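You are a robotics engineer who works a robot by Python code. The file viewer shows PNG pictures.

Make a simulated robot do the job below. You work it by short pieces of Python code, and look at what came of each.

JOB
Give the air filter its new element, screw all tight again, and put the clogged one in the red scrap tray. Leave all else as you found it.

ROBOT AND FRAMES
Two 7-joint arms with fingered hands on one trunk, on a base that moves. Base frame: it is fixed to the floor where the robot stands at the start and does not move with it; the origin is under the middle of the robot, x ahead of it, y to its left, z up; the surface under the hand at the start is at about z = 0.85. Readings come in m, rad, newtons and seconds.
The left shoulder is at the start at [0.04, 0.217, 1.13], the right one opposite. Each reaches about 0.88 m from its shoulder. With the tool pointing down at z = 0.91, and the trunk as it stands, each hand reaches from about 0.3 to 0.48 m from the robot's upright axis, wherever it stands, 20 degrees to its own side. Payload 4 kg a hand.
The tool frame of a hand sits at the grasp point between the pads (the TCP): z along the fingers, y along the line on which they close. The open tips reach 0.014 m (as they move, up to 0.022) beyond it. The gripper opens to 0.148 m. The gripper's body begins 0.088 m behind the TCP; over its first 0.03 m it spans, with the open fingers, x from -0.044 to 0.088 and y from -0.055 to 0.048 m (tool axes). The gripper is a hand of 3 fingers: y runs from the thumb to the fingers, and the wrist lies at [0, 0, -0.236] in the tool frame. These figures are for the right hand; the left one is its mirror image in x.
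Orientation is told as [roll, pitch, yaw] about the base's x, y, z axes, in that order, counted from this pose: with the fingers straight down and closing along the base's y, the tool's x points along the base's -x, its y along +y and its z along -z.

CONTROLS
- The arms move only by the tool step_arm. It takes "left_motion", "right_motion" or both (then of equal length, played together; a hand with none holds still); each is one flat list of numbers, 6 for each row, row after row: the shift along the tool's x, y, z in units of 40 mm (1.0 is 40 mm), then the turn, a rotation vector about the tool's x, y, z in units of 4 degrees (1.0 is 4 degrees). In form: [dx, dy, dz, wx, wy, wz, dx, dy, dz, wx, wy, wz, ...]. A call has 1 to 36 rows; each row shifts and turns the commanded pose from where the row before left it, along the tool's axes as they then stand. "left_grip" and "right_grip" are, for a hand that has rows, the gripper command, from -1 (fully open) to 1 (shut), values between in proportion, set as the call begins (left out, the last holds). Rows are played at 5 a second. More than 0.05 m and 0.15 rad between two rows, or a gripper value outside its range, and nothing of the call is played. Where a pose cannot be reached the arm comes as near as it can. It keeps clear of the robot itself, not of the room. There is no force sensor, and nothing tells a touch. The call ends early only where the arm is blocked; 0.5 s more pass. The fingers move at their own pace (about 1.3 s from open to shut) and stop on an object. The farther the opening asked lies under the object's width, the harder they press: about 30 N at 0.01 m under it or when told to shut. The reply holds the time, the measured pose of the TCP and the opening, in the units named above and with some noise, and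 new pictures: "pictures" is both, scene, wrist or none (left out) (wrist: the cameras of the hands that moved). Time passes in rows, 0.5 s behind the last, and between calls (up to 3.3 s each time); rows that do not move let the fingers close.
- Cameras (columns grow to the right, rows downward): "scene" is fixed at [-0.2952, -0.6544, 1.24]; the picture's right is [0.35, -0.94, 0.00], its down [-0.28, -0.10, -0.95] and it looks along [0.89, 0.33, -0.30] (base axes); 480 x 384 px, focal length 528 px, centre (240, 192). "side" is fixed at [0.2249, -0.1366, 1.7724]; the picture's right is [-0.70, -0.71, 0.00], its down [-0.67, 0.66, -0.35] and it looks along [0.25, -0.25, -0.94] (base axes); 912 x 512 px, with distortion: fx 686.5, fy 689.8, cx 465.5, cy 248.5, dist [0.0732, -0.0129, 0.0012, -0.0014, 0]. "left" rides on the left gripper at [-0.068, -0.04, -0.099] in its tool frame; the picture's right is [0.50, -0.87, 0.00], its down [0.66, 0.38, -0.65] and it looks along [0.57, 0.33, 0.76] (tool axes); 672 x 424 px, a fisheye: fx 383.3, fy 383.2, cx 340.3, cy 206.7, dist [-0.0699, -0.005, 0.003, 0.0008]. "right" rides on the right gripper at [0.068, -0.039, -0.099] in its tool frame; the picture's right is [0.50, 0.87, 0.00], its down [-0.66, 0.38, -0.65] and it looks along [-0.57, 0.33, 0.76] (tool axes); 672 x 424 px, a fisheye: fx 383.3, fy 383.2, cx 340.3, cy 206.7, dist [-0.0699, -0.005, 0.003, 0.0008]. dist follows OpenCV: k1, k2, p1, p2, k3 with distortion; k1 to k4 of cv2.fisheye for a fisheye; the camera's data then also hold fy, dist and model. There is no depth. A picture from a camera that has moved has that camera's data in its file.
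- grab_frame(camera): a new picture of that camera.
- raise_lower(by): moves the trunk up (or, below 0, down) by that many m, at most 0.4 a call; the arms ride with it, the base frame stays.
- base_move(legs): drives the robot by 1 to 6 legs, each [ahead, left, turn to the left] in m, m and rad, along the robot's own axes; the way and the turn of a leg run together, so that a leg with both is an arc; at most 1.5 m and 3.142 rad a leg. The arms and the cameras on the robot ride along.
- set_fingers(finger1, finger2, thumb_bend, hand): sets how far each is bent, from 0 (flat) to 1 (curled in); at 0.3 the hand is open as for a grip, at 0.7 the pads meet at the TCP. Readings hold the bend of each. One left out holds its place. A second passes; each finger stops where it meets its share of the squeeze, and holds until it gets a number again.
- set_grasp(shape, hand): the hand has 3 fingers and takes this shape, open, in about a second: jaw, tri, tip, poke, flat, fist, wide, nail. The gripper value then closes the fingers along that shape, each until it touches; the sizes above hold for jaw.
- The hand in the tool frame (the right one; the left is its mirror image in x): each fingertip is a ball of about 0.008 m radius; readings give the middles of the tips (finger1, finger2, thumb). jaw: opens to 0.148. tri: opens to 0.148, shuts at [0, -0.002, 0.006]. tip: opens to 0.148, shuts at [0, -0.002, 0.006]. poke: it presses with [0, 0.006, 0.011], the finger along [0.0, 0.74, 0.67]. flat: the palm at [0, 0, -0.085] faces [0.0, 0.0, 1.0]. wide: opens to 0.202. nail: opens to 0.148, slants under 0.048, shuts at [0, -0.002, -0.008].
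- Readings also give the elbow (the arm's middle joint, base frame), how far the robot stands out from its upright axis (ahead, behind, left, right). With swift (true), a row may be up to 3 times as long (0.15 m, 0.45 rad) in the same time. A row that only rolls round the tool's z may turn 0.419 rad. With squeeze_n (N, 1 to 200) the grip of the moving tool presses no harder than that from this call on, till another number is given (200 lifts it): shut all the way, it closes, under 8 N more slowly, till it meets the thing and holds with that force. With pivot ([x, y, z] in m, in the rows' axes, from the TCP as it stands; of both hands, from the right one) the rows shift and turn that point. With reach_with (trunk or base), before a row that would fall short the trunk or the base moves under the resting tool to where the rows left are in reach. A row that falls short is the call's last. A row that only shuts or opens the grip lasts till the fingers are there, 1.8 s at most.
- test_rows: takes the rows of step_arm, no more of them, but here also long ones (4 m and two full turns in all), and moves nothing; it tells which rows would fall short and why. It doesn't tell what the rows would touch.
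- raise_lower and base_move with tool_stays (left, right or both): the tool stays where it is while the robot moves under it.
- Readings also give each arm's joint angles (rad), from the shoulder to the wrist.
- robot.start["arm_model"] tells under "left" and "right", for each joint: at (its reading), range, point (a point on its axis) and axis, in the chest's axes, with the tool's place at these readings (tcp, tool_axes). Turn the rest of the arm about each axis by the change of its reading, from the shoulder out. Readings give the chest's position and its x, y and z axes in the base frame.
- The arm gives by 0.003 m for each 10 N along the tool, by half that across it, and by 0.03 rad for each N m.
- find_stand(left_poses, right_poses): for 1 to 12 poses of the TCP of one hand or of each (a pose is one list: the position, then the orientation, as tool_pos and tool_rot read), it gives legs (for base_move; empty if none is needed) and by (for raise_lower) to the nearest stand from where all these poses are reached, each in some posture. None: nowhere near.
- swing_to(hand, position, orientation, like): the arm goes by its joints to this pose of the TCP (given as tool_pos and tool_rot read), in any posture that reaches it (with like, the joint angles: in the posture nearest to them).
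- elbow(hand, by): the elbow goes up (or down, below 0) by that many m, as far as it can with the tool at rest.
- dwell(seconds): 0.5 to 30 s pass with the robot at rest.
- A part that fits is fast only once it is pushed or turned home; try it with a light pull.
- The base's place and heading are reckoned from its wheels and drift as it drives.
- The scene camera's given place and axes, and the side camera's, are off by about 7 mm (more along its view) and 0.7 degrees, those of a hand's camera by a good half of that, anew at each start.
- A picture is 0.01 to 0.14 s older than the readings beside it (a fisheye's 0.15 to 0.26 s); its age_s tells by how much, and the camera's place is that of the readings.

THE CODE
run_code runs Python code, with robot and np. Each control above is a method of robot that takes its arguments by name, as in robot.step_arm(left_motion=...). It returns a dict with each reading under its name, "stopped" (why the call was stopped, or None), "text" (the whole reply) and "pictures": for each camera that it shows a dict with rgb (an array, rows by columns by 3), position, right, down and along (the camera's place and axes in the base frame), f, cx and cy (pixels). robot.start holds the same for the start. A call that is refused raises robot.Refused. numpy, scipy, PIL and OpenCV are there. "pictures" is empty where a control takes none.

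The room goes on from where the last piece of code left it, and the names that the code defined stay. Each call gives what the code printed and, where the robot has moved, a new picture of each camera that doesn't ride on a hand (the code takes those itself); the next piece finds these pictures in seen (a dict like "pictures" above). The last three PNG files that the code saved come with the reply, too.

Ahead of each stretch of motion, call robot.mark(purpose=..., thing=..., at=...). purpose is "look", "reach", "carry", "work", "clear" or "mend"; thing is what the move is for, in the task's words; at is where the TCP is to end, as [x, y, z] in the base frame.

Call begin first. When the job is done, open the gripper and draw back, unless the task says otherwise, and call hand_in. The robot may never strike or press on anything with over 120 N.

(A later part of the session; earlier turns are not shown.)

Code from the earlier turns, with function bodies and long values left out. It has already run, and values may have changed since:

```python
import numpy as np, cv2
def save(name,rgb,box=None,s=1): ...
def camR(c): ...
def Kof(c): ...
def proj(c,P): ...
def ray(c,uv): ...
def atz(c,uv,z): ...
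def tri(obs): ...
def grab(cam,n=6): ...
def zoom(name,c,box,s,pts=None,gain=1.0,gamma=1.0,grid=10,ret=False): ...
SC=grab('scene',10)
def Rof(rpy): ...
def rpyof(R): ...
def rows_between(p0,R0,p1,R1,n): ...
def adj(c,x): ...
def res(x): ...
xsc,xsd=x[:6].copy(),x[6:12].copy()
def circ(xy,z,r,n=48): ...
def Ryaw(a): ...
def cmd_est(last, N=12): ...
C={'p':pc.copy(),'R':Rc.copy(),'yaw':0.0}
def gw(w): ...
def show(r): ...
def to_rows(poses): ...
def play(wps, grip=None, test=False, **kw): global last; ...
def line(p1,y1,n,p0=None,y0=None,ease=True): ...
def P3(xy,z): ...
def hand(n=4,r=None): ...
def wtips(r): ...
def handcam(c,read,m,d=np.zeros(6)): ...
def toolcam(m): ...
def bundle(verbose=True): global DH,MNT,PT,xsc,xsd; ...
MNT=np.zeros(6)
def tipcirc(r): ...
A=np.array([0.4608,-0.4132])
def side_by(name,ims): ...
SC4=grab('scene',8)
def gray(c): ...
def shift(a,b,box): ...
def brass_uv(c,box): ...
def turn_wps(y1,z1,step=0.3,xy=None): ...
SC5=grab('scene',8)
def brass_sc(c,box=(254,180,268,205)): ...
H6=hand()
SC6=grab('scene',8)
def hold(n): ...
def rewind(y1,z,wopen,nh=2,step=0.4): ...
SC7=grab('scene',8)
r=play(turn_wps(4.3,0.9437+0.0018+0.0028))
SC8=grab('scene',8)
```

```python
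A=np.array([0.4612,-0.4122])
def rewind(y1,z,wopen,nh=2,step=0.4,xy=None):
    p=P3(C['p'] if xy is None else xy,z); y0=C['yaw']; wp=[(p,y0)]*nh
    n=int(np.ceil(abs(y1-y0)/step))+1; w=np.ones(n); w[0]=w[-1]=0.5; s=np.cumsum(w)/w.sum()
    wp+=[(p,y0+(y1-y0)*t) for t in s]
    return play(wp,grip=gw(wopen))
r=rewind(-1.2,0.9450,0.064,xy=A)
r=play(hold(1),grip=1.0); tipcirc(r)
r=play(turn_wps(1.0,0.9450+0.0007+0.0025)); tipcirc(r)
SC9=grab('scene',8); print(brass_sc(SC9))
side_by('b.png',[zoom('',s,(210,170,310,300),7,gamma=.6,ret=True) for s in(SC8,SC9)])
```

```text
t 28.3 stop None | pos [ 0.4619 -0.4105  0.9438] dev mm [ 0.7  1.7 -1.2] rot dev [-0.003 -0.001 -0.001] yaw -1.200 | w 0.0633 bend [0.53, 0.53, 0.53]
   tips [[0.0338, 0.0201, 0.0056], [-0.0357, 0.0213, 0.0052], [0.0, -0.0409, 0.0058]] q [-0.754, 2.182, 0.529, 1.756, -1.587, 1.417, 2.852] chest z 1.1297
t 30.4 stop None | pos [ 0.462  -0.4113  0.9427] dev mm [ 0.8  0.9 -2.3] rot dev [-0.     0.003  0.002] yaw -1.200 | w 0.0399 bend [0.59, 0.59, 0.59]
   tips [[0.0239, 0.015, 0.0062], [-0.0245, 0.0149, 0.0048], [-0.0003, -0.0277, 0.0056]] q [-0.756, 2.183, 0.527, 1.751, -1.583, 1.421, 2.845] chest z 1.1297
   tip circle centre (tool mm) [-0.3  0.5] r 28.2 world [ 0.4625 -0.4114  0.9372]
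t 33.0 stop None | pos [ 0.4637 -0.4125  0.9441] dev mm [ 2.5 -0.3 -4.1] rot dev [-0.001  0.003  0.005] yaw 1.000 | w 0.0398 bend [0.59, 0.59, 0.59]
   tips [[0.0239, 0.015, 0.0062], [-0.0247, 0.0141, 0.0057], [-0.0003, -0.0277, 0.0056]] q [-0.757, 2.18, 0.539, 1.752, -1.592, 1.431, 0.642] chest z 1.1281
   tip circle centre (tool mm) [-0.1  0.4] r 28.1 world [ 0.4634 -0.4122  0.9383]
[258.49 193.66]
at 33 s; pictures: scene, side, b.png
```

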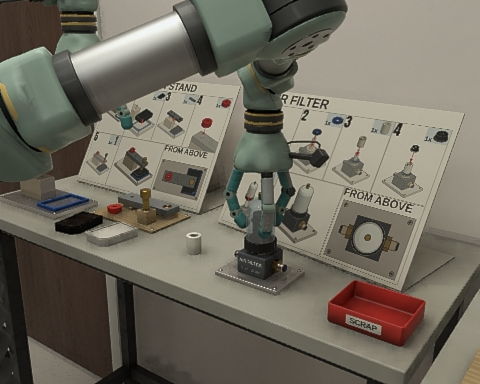

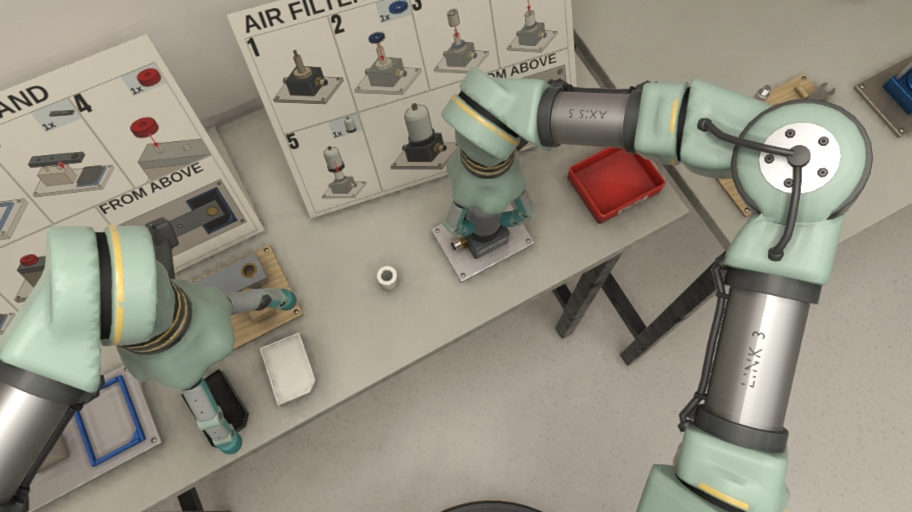

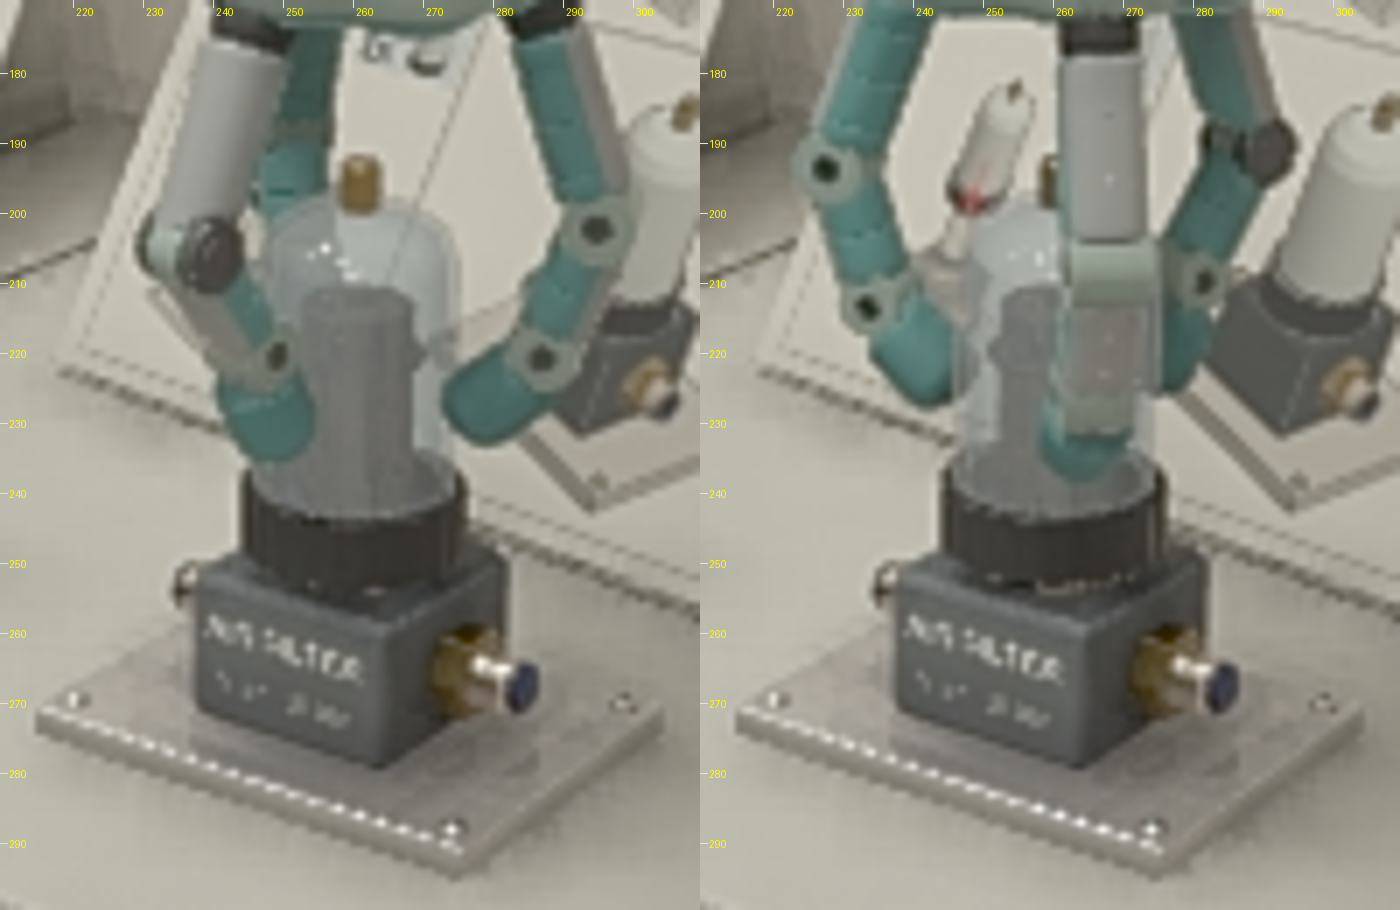

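```python
r=play(turn_wps(4.3,0.9450+0.0017+0.0022)); tipcirc(r)
SC10=grab('scene',8); print(brass_sc(SC10))
side_by('b.png',[zoom('',s,(210,170,310,300),7,gamma=.6,ret=True) for s in(SC8,SC10)])
```

```text
t 35.8 stop None | pos [ 0.4626 -0.4119  0.9457] dev mm [ 1.4  0.3 -3.2] rot dev [0.003 0.001 0.   ] yaw 4.300 | w 0.0405 bend [0.6, 0.59, 0.59]
   tips [[0.0238, 0.0127, 0.0048], [-0.0247, 0.0141, 0.0057], [-0.0003, -0.0277, 0.0056]] q [-0.75, 2.182, 0.529, 1.758, -1.587, 1.421, -2.644] chest z 1.1294
   tip circle centre (tool mm) [-0.8  0. ] r 27.7 world [ 0.4623 -0.4127  0.9403]
[261.06 194.89]
at 36 s; pictures: scene, side, b.png
```

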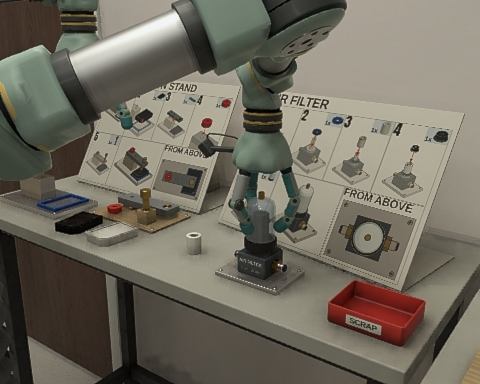

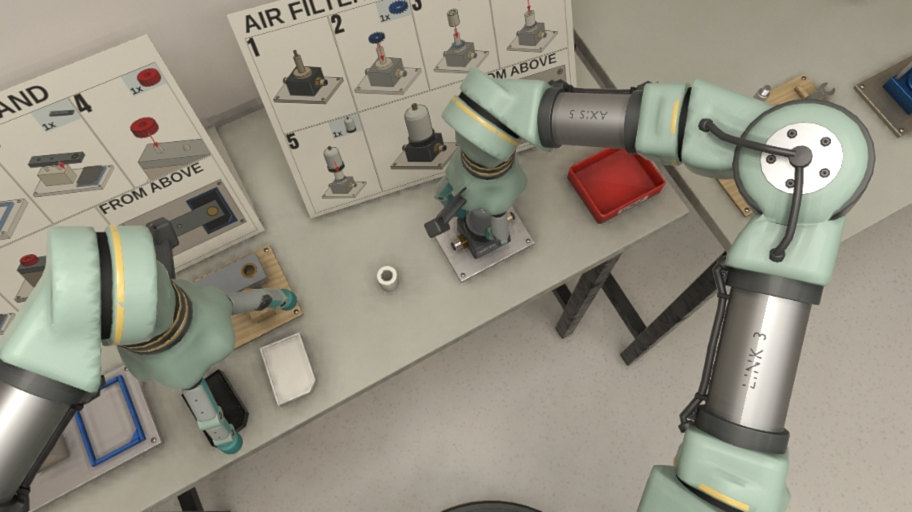

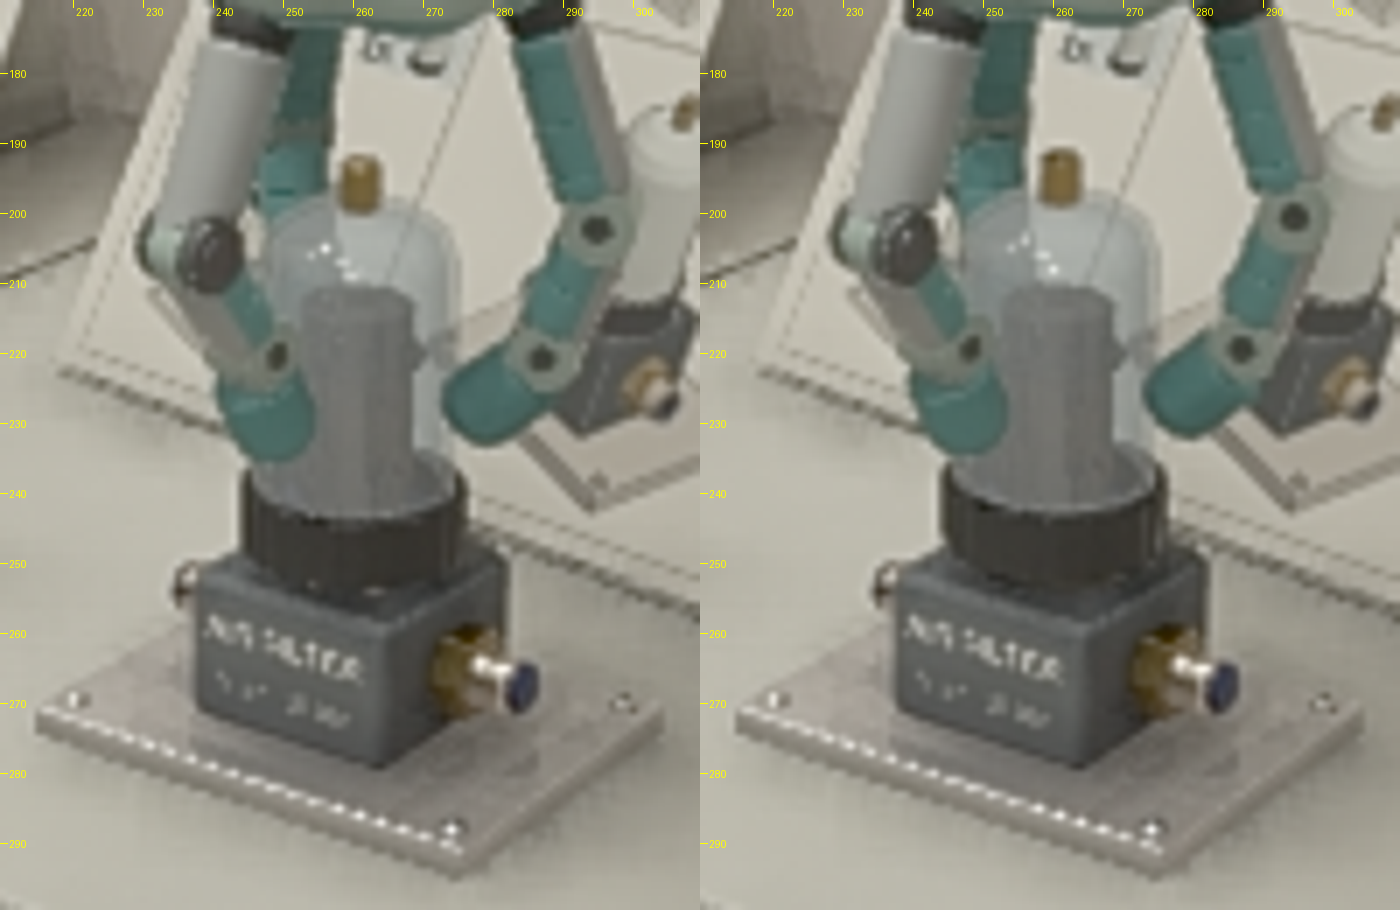

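```python
r=rewind(-1.2,0.9467,0.064,xy=A)
r=play(hold(1),grip=1.0); tipcirc(r)
r=play(turn_wps(1.55,0.9467+0.0009+0.0025)); tipcirc(r)
SC11=grab('scene',8); print(brass_sc(SC11))
side_by('b.png',[zoom('',s,(210,170,310,300),7,gamma=.6,ret=True) for s in(SC10,SC11)])
```

```text
t 40.3 stop None | pos [ 0.4619 -0.4103  0.947 ] dev mm [0.7 1.9 0.3] rot dev [-0.    -0.002  0.006] yaw -1.200 | w 0.0653 bend [0.53, 0.53, 0.52]
   tips [[0.0351, 0.0196, 0.0068], [-0.0354, 0.0204, 0.0061], [-0.0001, -0.0398, 0.007]] q [-0.759, 2.173, 0.548, 1.756, -1.602, 1.438, 2.845] chest z 1.1285
t 42.1 stop None | pos [ 0.462  -0.4118  0.9453] dev mm [ 0.8  0.4 -1.4] rot dev [-0.    -0.002  0.006] yaw -1.200 | w 0.0434 bend [0.6, 0.59, 0.58]
   tips [[0.0229, 0.014, 0.006], [-0.0251, 0.0151, 0.0042], [0.0003, -0.0269, 0.0044]] q [-0.759, 2.173, 0.548, 1.758, -1.602, 1.436, 2.848] chest z 1.1285
   tip circle centre (tool mm) [-1.4  0.7] r 27.7 world [ 0.4632 -0.4128  0.9404]
t 44.9 stop None | pos [ 0.4617 -0.412   0.9483] dev mm [ 0.5  0.2 -1.8] rot dev [0.003 0.001 0.008] yaw 1.550 | w 0.0428 bend [0.6, 0.59, 0.58]
   tips [[0.0246, 0.0125, 0.0048], [-0.0251, 0.0151, 0.0042], [0.0003, -0.0269, 0.0044]] q [-0.735, 2.192, 0.513, 1.752, -1.566, 1.419, 0.086] chest z 1.1288
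   tip circle centre (tool mm) [-0.9  1. ] r 28.0 world [ 0.4607 -0.4111  0.9438]
[259.41 192.5 ]
at 45 s; pictures: scene, side, b.png
```

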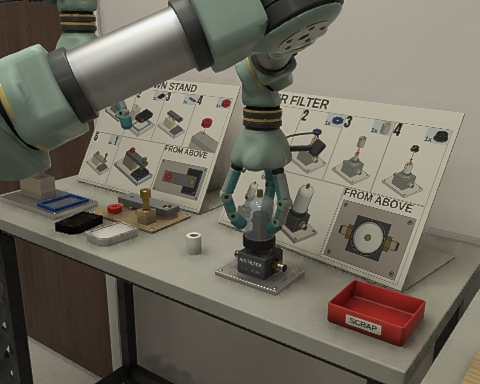

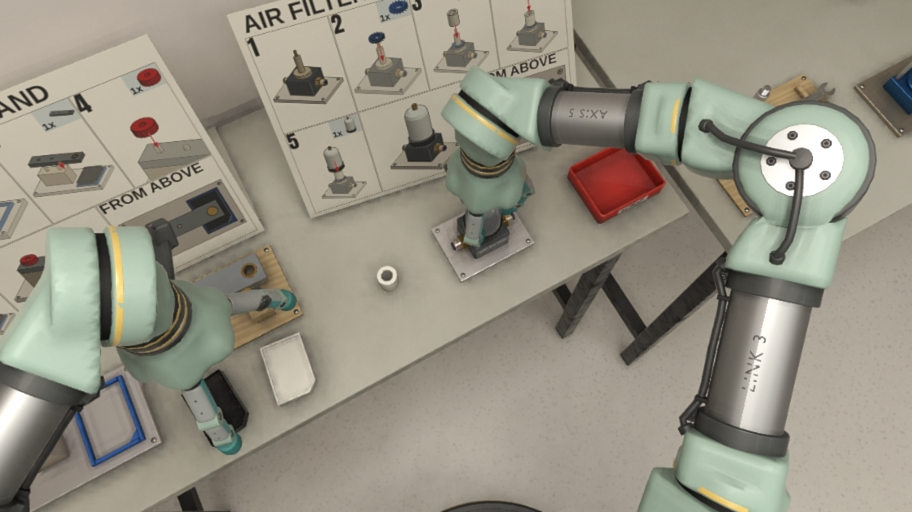

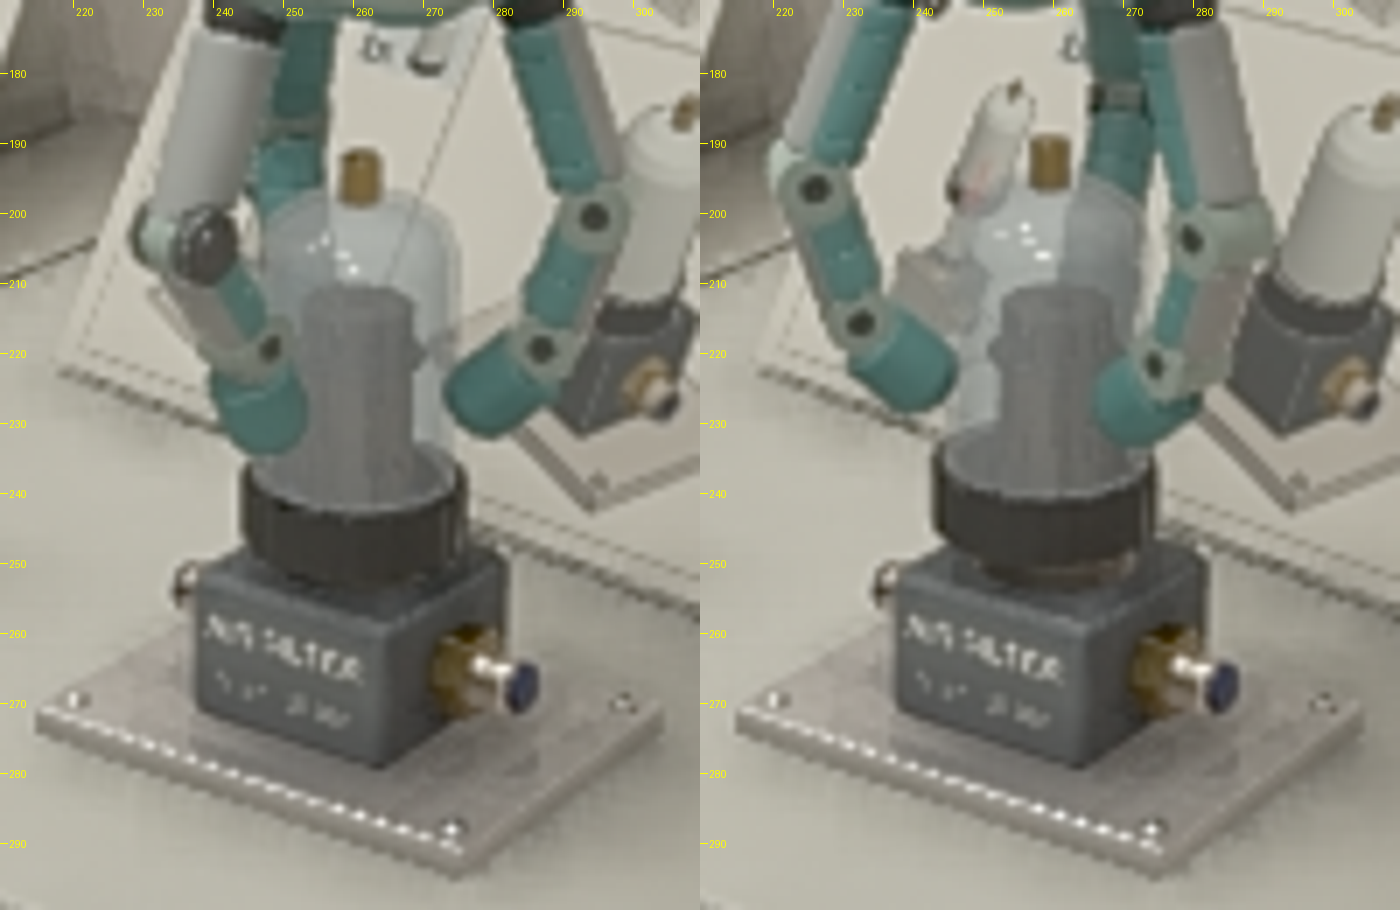

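```python
def path(pts,y1,vmax=0.028,v0=0.008,v1=0.006,acc=0.008,rad=0.03,yspan=(0,1),ymax=0.3):
    # rounded polyline from the commanded pose; speeds in m per row; yaw changes over the share yspan of the way
    P=[C['p'].copy()]+[np.array(p,float) for p in pts]; D=[P[0]]
    rads=rad if isinstance(rad,(list,tuple)) else [rad]*len(P)
    for i in range(1,len(P)-1):
        a,b,c=P[i-1],P[i],P[i+1]; ra=min(rads[i-1],np.linalg.norm(b-a)*(.5 if i>1 else 1),np.linalg.norm(c-b)*(.5 if i<len(P)-2 else 1))
        s=b+(a-b)/np.linalg.norm(a-b)*ra; e=b+(c-b)/np.linalg.norm(c-b)*ra
        D+=[(1-t)**2*s+2*t*(1-t)*b+t*t*e for t in np.linspace(0,1,15)]
    D.append(P[-1]); D=np.array(D); s=np.r_[0,np.cumsum(np.linalg.norm(np.diff(D,axis=0),axis=1)+1e-9)]; L=s[-1]
    y0=C['yaw']; ss=np.linspace(0,L,800)
    u=np.clip((ss/L-yspan[0])/(yspan[1]-yspan[0]),0,1); yy=y0+(y1-y0)*(0.5*u+0.5*u*u*(3-2*u))
    v=np.minimum(vmax,np.minimum(np.sqrt(v0**2+2*acc*ss),np.sqrt(v1**2+2*acc*(L-ss))))
    v=np.minimum(v,ymax/np.maximum(np.abs(np.gradient(yy,ss)),1e-9))
    t=np.r_[0,np.cumsum(np.diff(ss)/((v[1:]+v[:-1])/2))]; n=int(np.ceil(t[-1])); sk=np.interp(np.arange(1,n+1)*t[-1]/n,t,ss)
    return [(np.array([np.interp(k,s,D[:,j]) for j in range(3)]),float(np.interp(k,ss,yy))) for k in sk]
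BW=np.array([0.428,-0.513])
AB=np.array([0.4617,-0.4138])
wp=path([P3(AB,0.958),P3(AB,1.035),P3(BW,1.035),P3(BW,0.903)],-1.2,rad=[0.003,0.02,0.035],yspan=(0.15,0.85),acc=0.005,v0=0.005)
wp+=[(P3(BW,0.900),-1.2),(P3(BW,0.8975),-1.2)]
print(len(wp)); print(np.array([np.r_[p,y] for p,y in wp]).round(3)); print(play(wp,test=True))
robot.mark(purpose='carry',thing='air filter bowl',at=[BW[0],BW[1],0.8975])
try: r=play(wp)
except robot.Refused as e:
    print('refused',e); r=play(wp,swift=True)
H12=hand(); SC12=grab('scene',8)
zoom('a.png',H12,(0,0,672,424),2,grid=20,gamma=.8)
zoom('b.png',SC12,(210,180,350,320),8,gamma=.6)
```

```text
19
[[ 0.462 -0.414  0.957  1.55 ]
 [ 0.462 -0.414  0.969  1.55 ]
 [ 0.462 -0.414  0.985  1.55 ]
 [ 0.462 -0.414  1.006  1.467]
 [ 0.46  -0.418  1.03   1.209]
 [ 0.454 -0.438  1.035  0.92 ]
 [ 0.447 -0.456  1.035  0.632]
 [ 0.442 -0.473  1.035  0.343]
 [ 0.436 -0.49   1.034  0.055]
 [ 0.431 -0.505  1.026 -0.234]
 [ 0.428 -0.512  1.009 -0.522]
 [ 0.428 -0.513  0.988 -0.811]
 [ 0.428 -0.513  0.963 -1.083]
 [ 0.428 -0.513  0.941 -1.2  ]
 [ 0.428 -0.513  0.924 -1.2  ]
 [ 0.428 -0.513  0.911 -1.2  ]
 [ 0.428 -0.513  0.903 -1.2  ]
 [ 0.428 -0.513  0.9   -1.2  ]
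 [ 0.428 -0.513  0.898 -1.2  ]]
every row is in reach
right fingertips at the last pose, as now bent (base frame): [[0.432, -0.486, 0.892], [0.452, -0.531, 0.892], [0.404, -0.523, 0.892]]
refused row 5 steps farther than a row can; nothing moved
t 49.1 stop None | pos [ 0.4298 -0.5134  0.8967] dev mm [ 1.8 -0.4 -0.8] rot dev [-0.004  0.002  0.001] yaw -1.200 | w 0.043 bend [0.6, 0.59, 0.58]
   tips [[0.0233, 0.0143, 0.0056], [-0.0252, 0.0143, 0.0049], [0.0003, -0.0269, 0.0044]] q [-0.717, 1.983, 0.394, 1.653, -1.684, 1.415, 2.616] chest z 1.1299
at 49 s; pictures: scene, side, a.png, b.png
```

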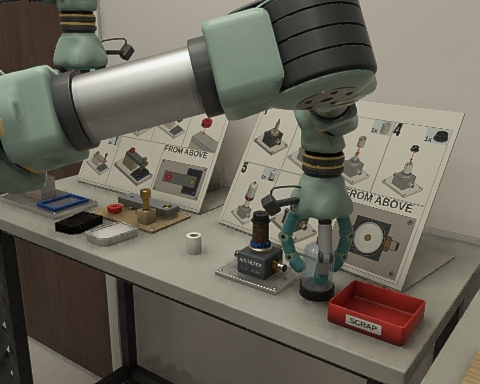

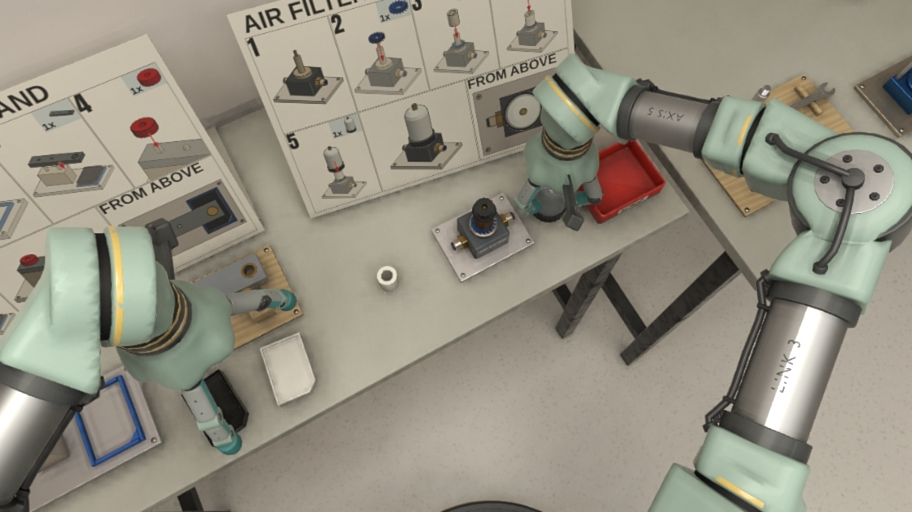

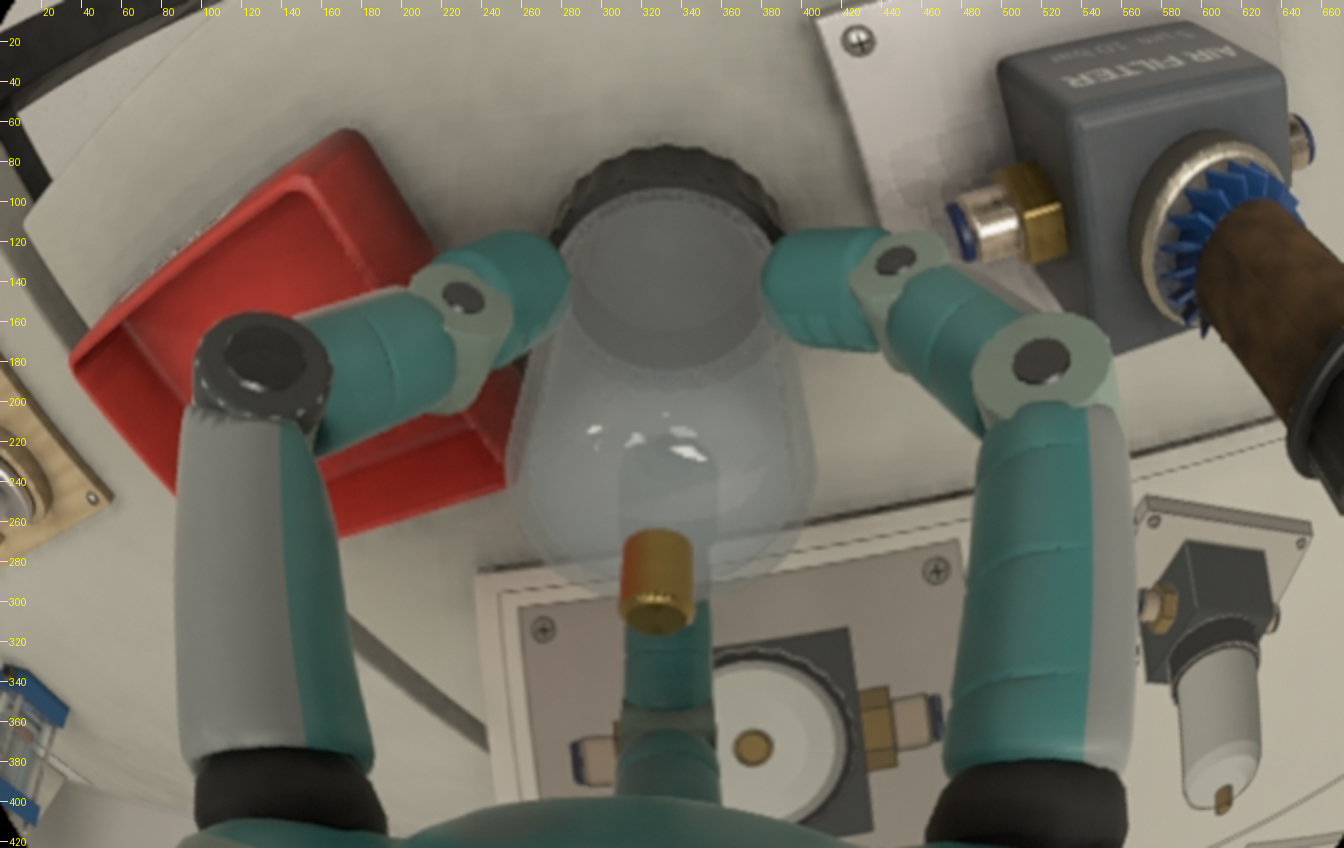

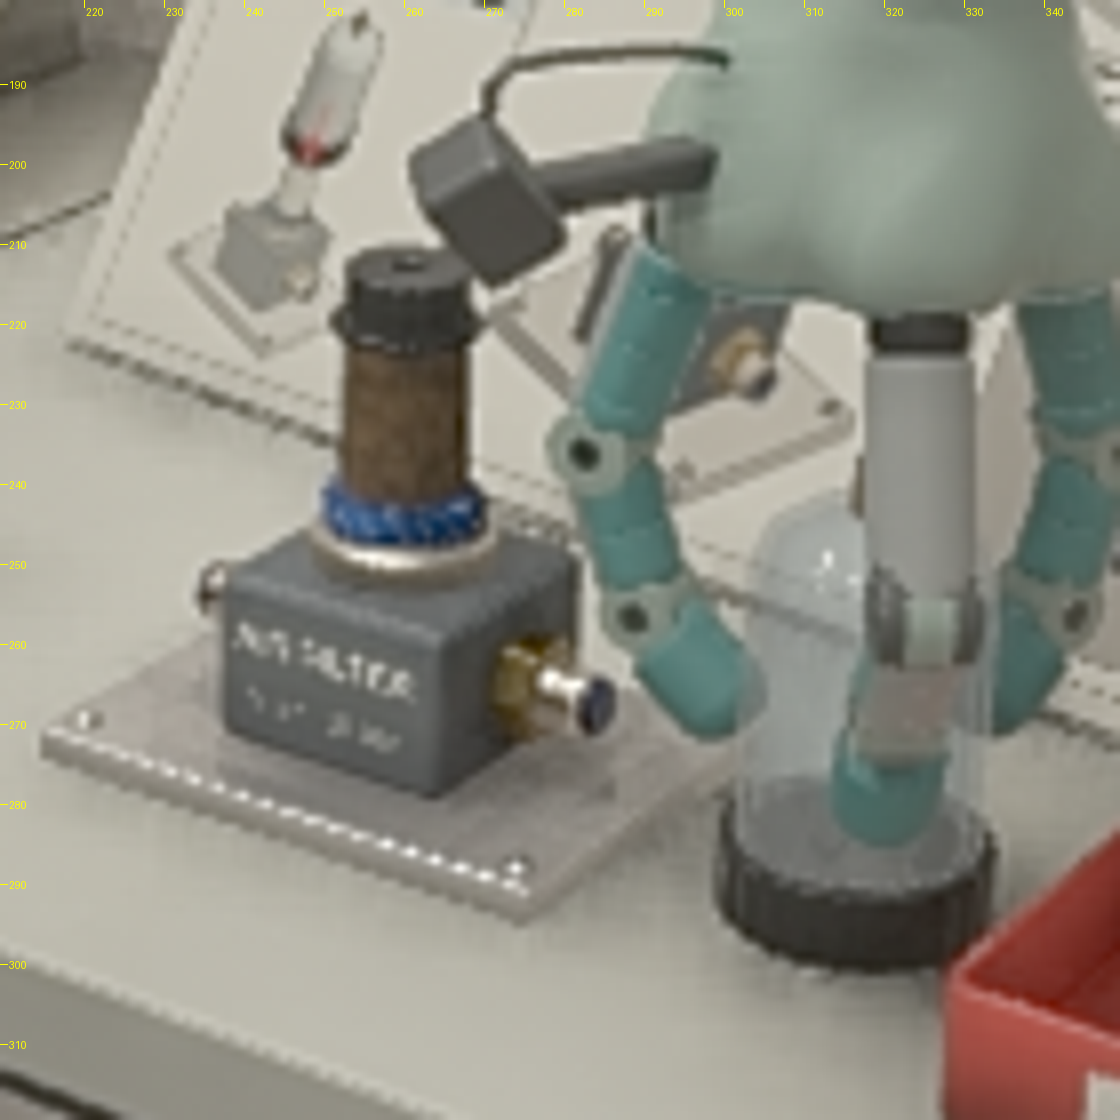

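```python
def Sc(c): return adj(c,xsc)
def Sd(c): return adj(c,xsd)
tc=toolcam(MNT)
for z in(-0.050,-0.047,-0.044): print(z,proj(tc,circ((0,0),z,.0045)).mean(0).round(1), proj(tc,circ((0,0),z+0.0918,.026)).min(0).round(1))
cen=(0.4292,-0.5128)
for z in(0.851,0.853,0.855): print(z,proj(Sc(SC12),circ(cen,z,.026)).max(0).round(1),proj(Sc(SC12),circ(cen,z,.026)).min(0).round(1))
print(gray(SC12)[294:306,312:322].mean(1).round(0))
AX=np.array([0.4630,-0.4117])
pts=np.vstack([circ(cen,0.851,.026),circ(AX,0.9572,.0125),circ(AX,0.946,.016),circ(AX,0.9095,.0127),circ(AX,0.903,.0195)])
zoom('b.png',SC12,(235,195,345,310),10,gamma=.6,pts=proj(Sc(SC12),pts))
SD12=grab('side',8)
zoom('c.png',SD12,(450,180,530,260),12,gamma=.6,pts=proj(Sd(SD12),pts))
```

```text
-0.05 [332.5 315.7] [274.2  70.2]
-0.047 [332.6 305.7] [275.2  67.7]
-0.044 [332.7 296. ] [276.2  65.3]
0.851 [332.1 302.1] [297.9 285.7]
0.853 [332.2 301. ] [298.  284.6]
0.855 [332.3 299.7] [298.  283.4]
[16. 16. 15. 14. 14. 13. 12. 32. 61. 70. 80. 86.]
at 49 s; pictures: b.png, c.png
```

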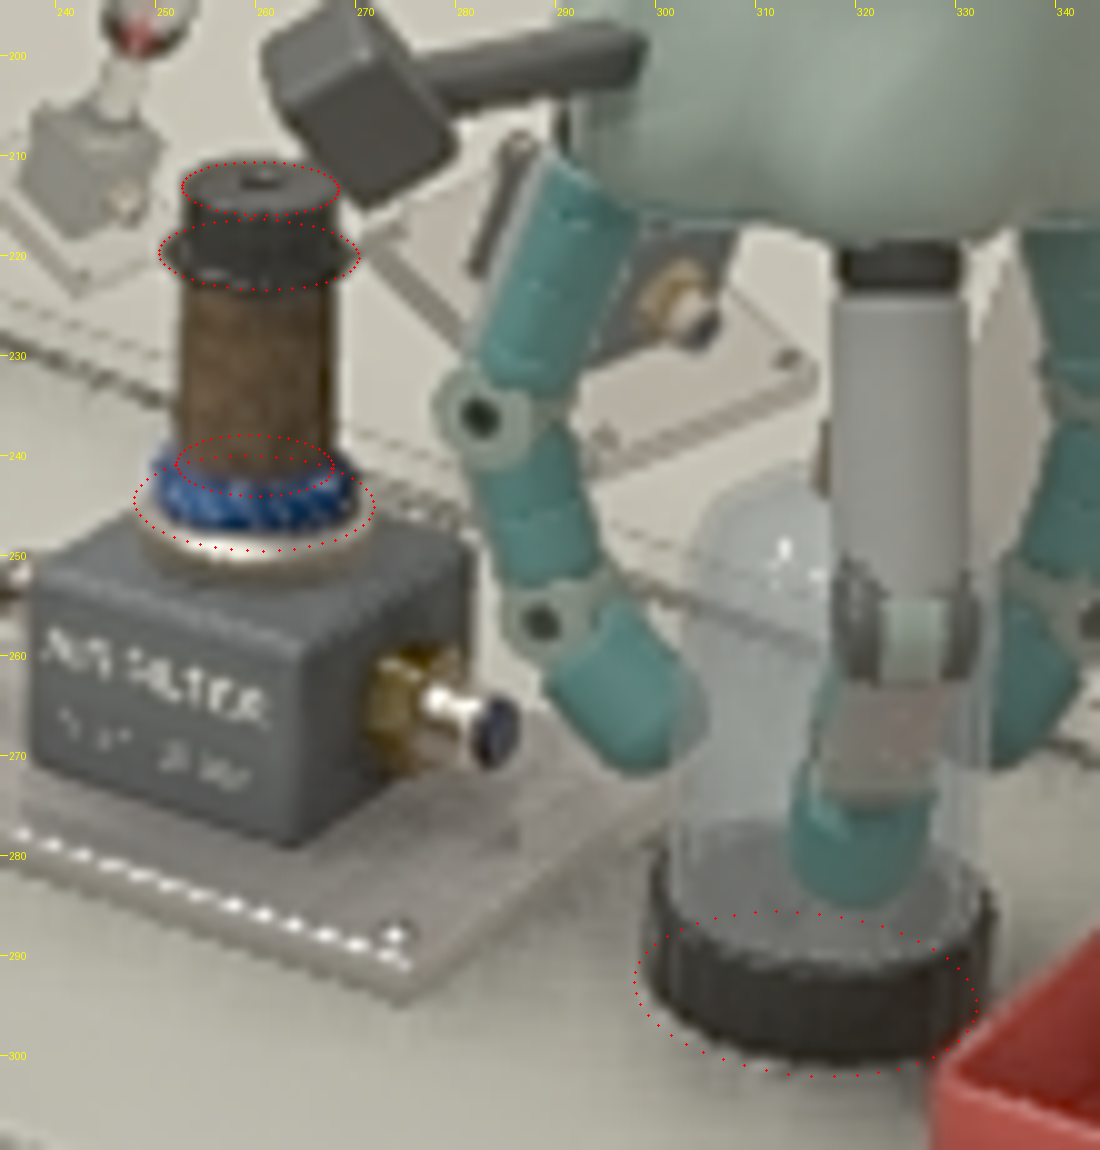

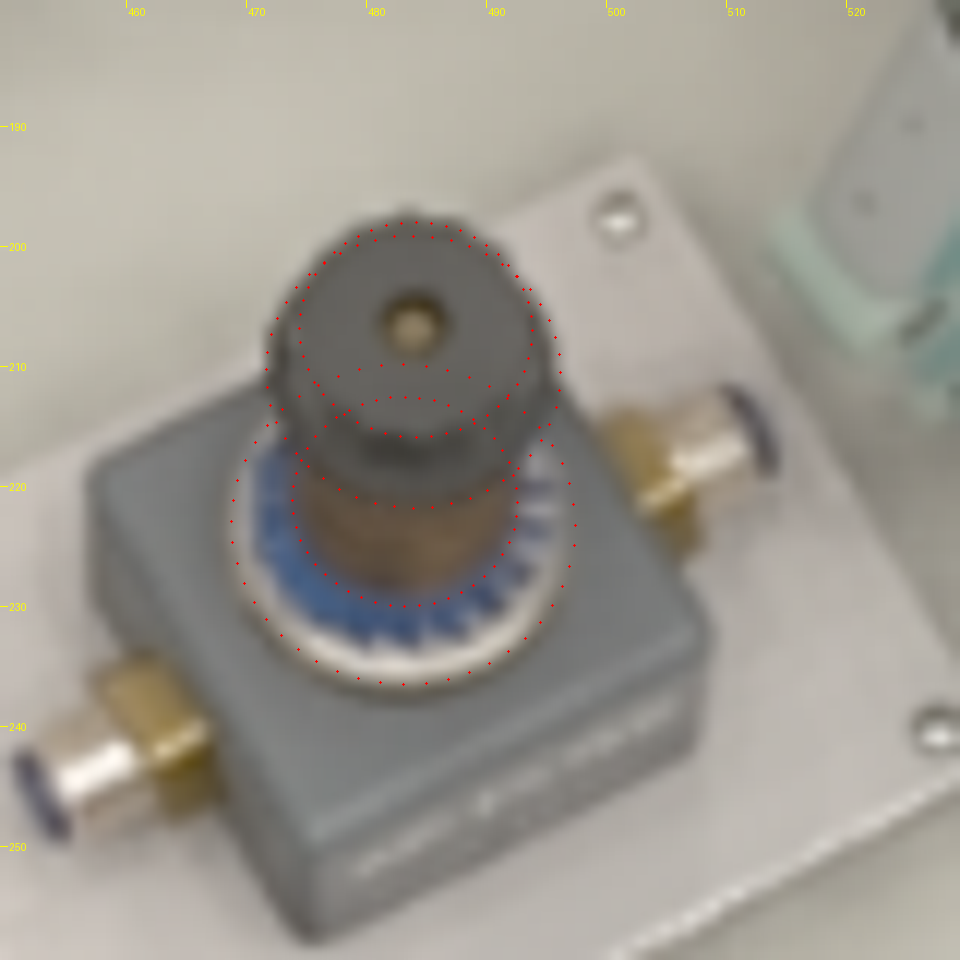

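```python
r=play([(P3(BW,0.8960),-1.2),(P3(BW,0.8948),-1.2)])
H13=hand(); print(brass_uv(H12,(300,250,365,330)),brass_uv(H13,(300,250,365,330)))
robot.mark(purpose='clear',thing='air filter bowl',at=[BW[0],BW[1],0.975])
r=play(hold(3),grip=gw(0.066))
H14=hand(); print(brass_uv(H14,(300,250,365,330)))
SC14=grab('scene',6); print(gray(SC14)[294:306,312:322].mean(1).round(0))
zoom('a.png',H14,(0,0,672,424),2,grid=20,gamma=.8)
```

```text
t 49.8 stop None | pos [ 0.4281 -0.5122  0.8952] dev mm [0.1 0.8 0.4] rot dev [-0.006  0.001  0.001] yaw -1.200 | w 0.043 bend [0.6, 0.59, 0.58]
   tips [[0.0233, 0.0143, 0.0056], [-0.0252, 0.0143, 0.0049], [0.0003, -0.0269, 0.0044]] q [-0.719, 1.979, 0.394, 1.66, -1.689, 1.41, 2.623] chest z 1.1299
[327.60695287 290.50701003] [327.62115788 290.52680287]
t 51.3 stop None | pos [ 0.4273 -0.5125  0.8947] dev mm [-0.7  0.5 -0.1] rot dev [-0.004  0.002  0.001] yaw -1.200 | w 0.0654 bend [0.52, 0.52, 0.52]
   tips [[0.0359, 0.02, 0.0053], [-0.0342, 0.02, 0.0049], [-0.0003, -0.0404, 0.0055]] q [-0.721, 1.977, 0.393, 1.66, -1.689, 1.408, 2.625] chest z 1.1299
[328.83534675 293.67083872]
[17. 13. 15. 14. 13. 12. 12.  7. 15. 66. 86. 90.]
at 51 s; pictures: scene, side, a.png
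```

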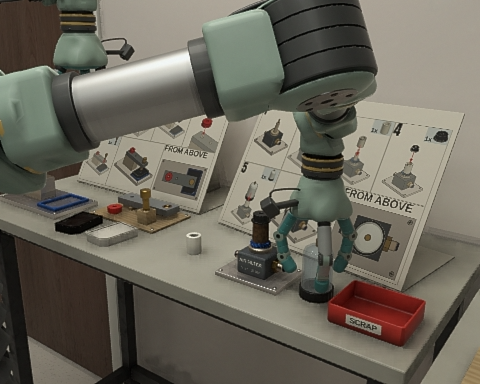

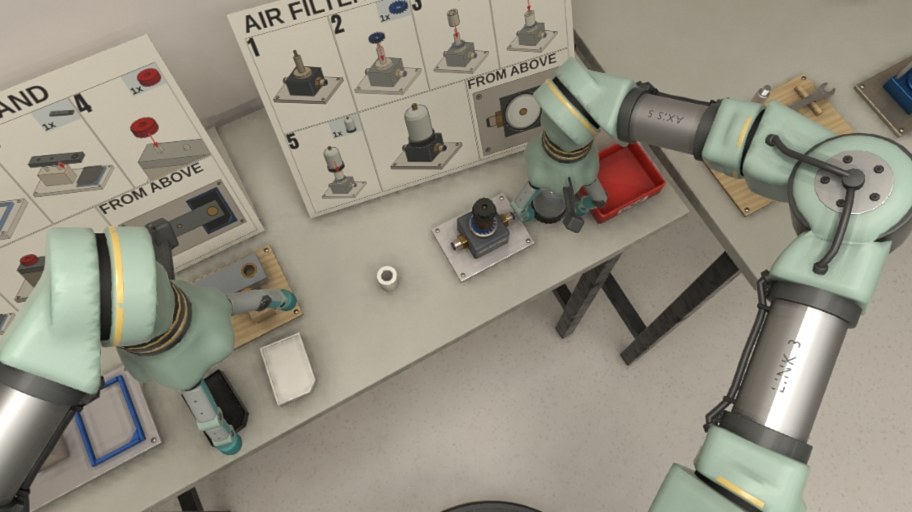

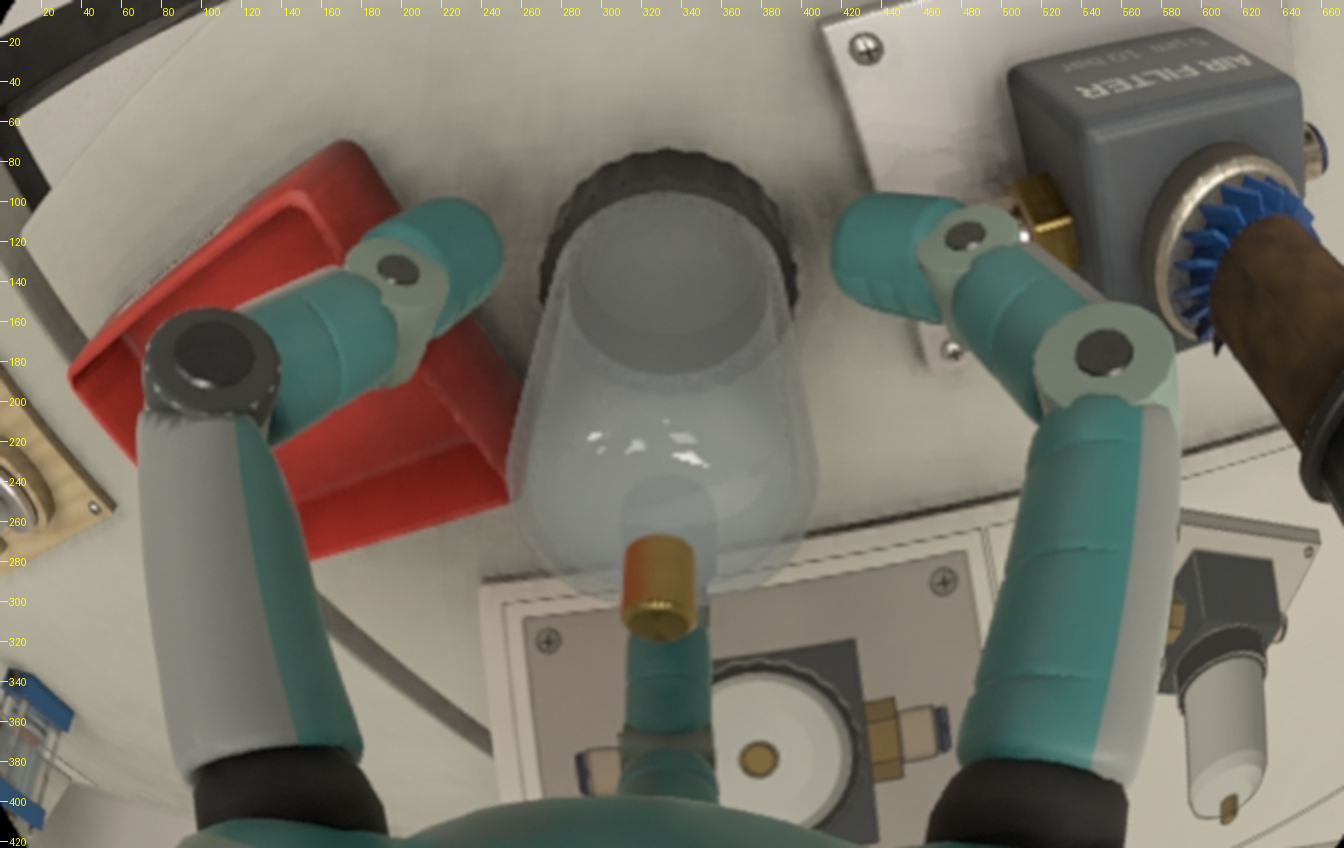

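```python
A=np.array([0.4614,-0.4130])
robot.mark(purpose='reach',thing='black nut on the filter element',at=[A[0],A[1],0.960])
wp=path([P3(BW,0.995),P3(A,0.995),P3(A,0.9602)],-1.2,rad=[0.025,0.02],acc=0.007,v1=0.005)
k=next(i for i,(p,y) in enumerate(wp) if p[2]>0.975)+1
print(np.array([p for p,y in wp]).round(3),k)
r=play(wp[:k]); r=play(wp[k:],grip=gw(0.046))
H15=hand(); Hc=handcam(H15,H15['read'],MNT)
pts=np.vstack([circ(AX,0.9575,.013),circ(AX,0.9575,.003,12),circ(AX,0.946,.016),wtips(last)])
zoom('a.png',H15,(200,30,470,300),4.5,grid=20,gamma=.55,pts=proj(Hc,pts))
SC15=grab('scene',6); zoom('b.png',SC15,(215,170,345,310),8,gamma=.6)
```

```text
[[ 0.428 -0.513  0.905]
 [ 0.428 -0.513  0.922]
 [ 0.428 -0.513  0.945]
 [ 0.428 -0.513  0.972]
 [ 0.432 -0.501  0.993]
 [ 0.44  -0.476  0.995]
 [ 0.449 -0.451  0.995]
 [ 0.457 -0.427  0.995]
 [ 0.461 -0.414  0.982]
 [ 0.461 -0.413  0.968]
 [ 0.461 -0.413  0.96 ]] 5
t 52.9 stop None | pos [ 0.4326 -0.5032  0.9946] dev mm [ 0.6 -2.2  1.7] rot dev [-0.003 -0.     0.001] yaw -1.200 | w 0.0654 bend [0.52, 0.52, 0.52]
   tips [[0.0359, 0.02, 0.0053], [-0.0342, 0.02, 0.0049], [-0.0003, -0.0404, 0.0055]] q [-0.518, 2.056, 0.387, 1.621, -1.656, 1.649, 2.501] chest z 1.1303
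t 54.5 stop None | pos [ 0.4606 -0.414   0.9592] dev mm [-0.8 -1.  -1. ] rot dev [-0.003 -0.     0.001] yaw -1.200 | w 0.0451 bend [0.58, 0.58, 0.58]
   tips [[0.0263, 0.0151, 0.0059], [-0.0256, 0.015, 0.0063], [0.0004, -0.0314, 0.0056]] q [-0.726, 2.175, 0.543, 1.745, -1.595, 1.475, 2.817] chest z 1.128
at 54 s; pictures: scene, side, a.png, b.png
```

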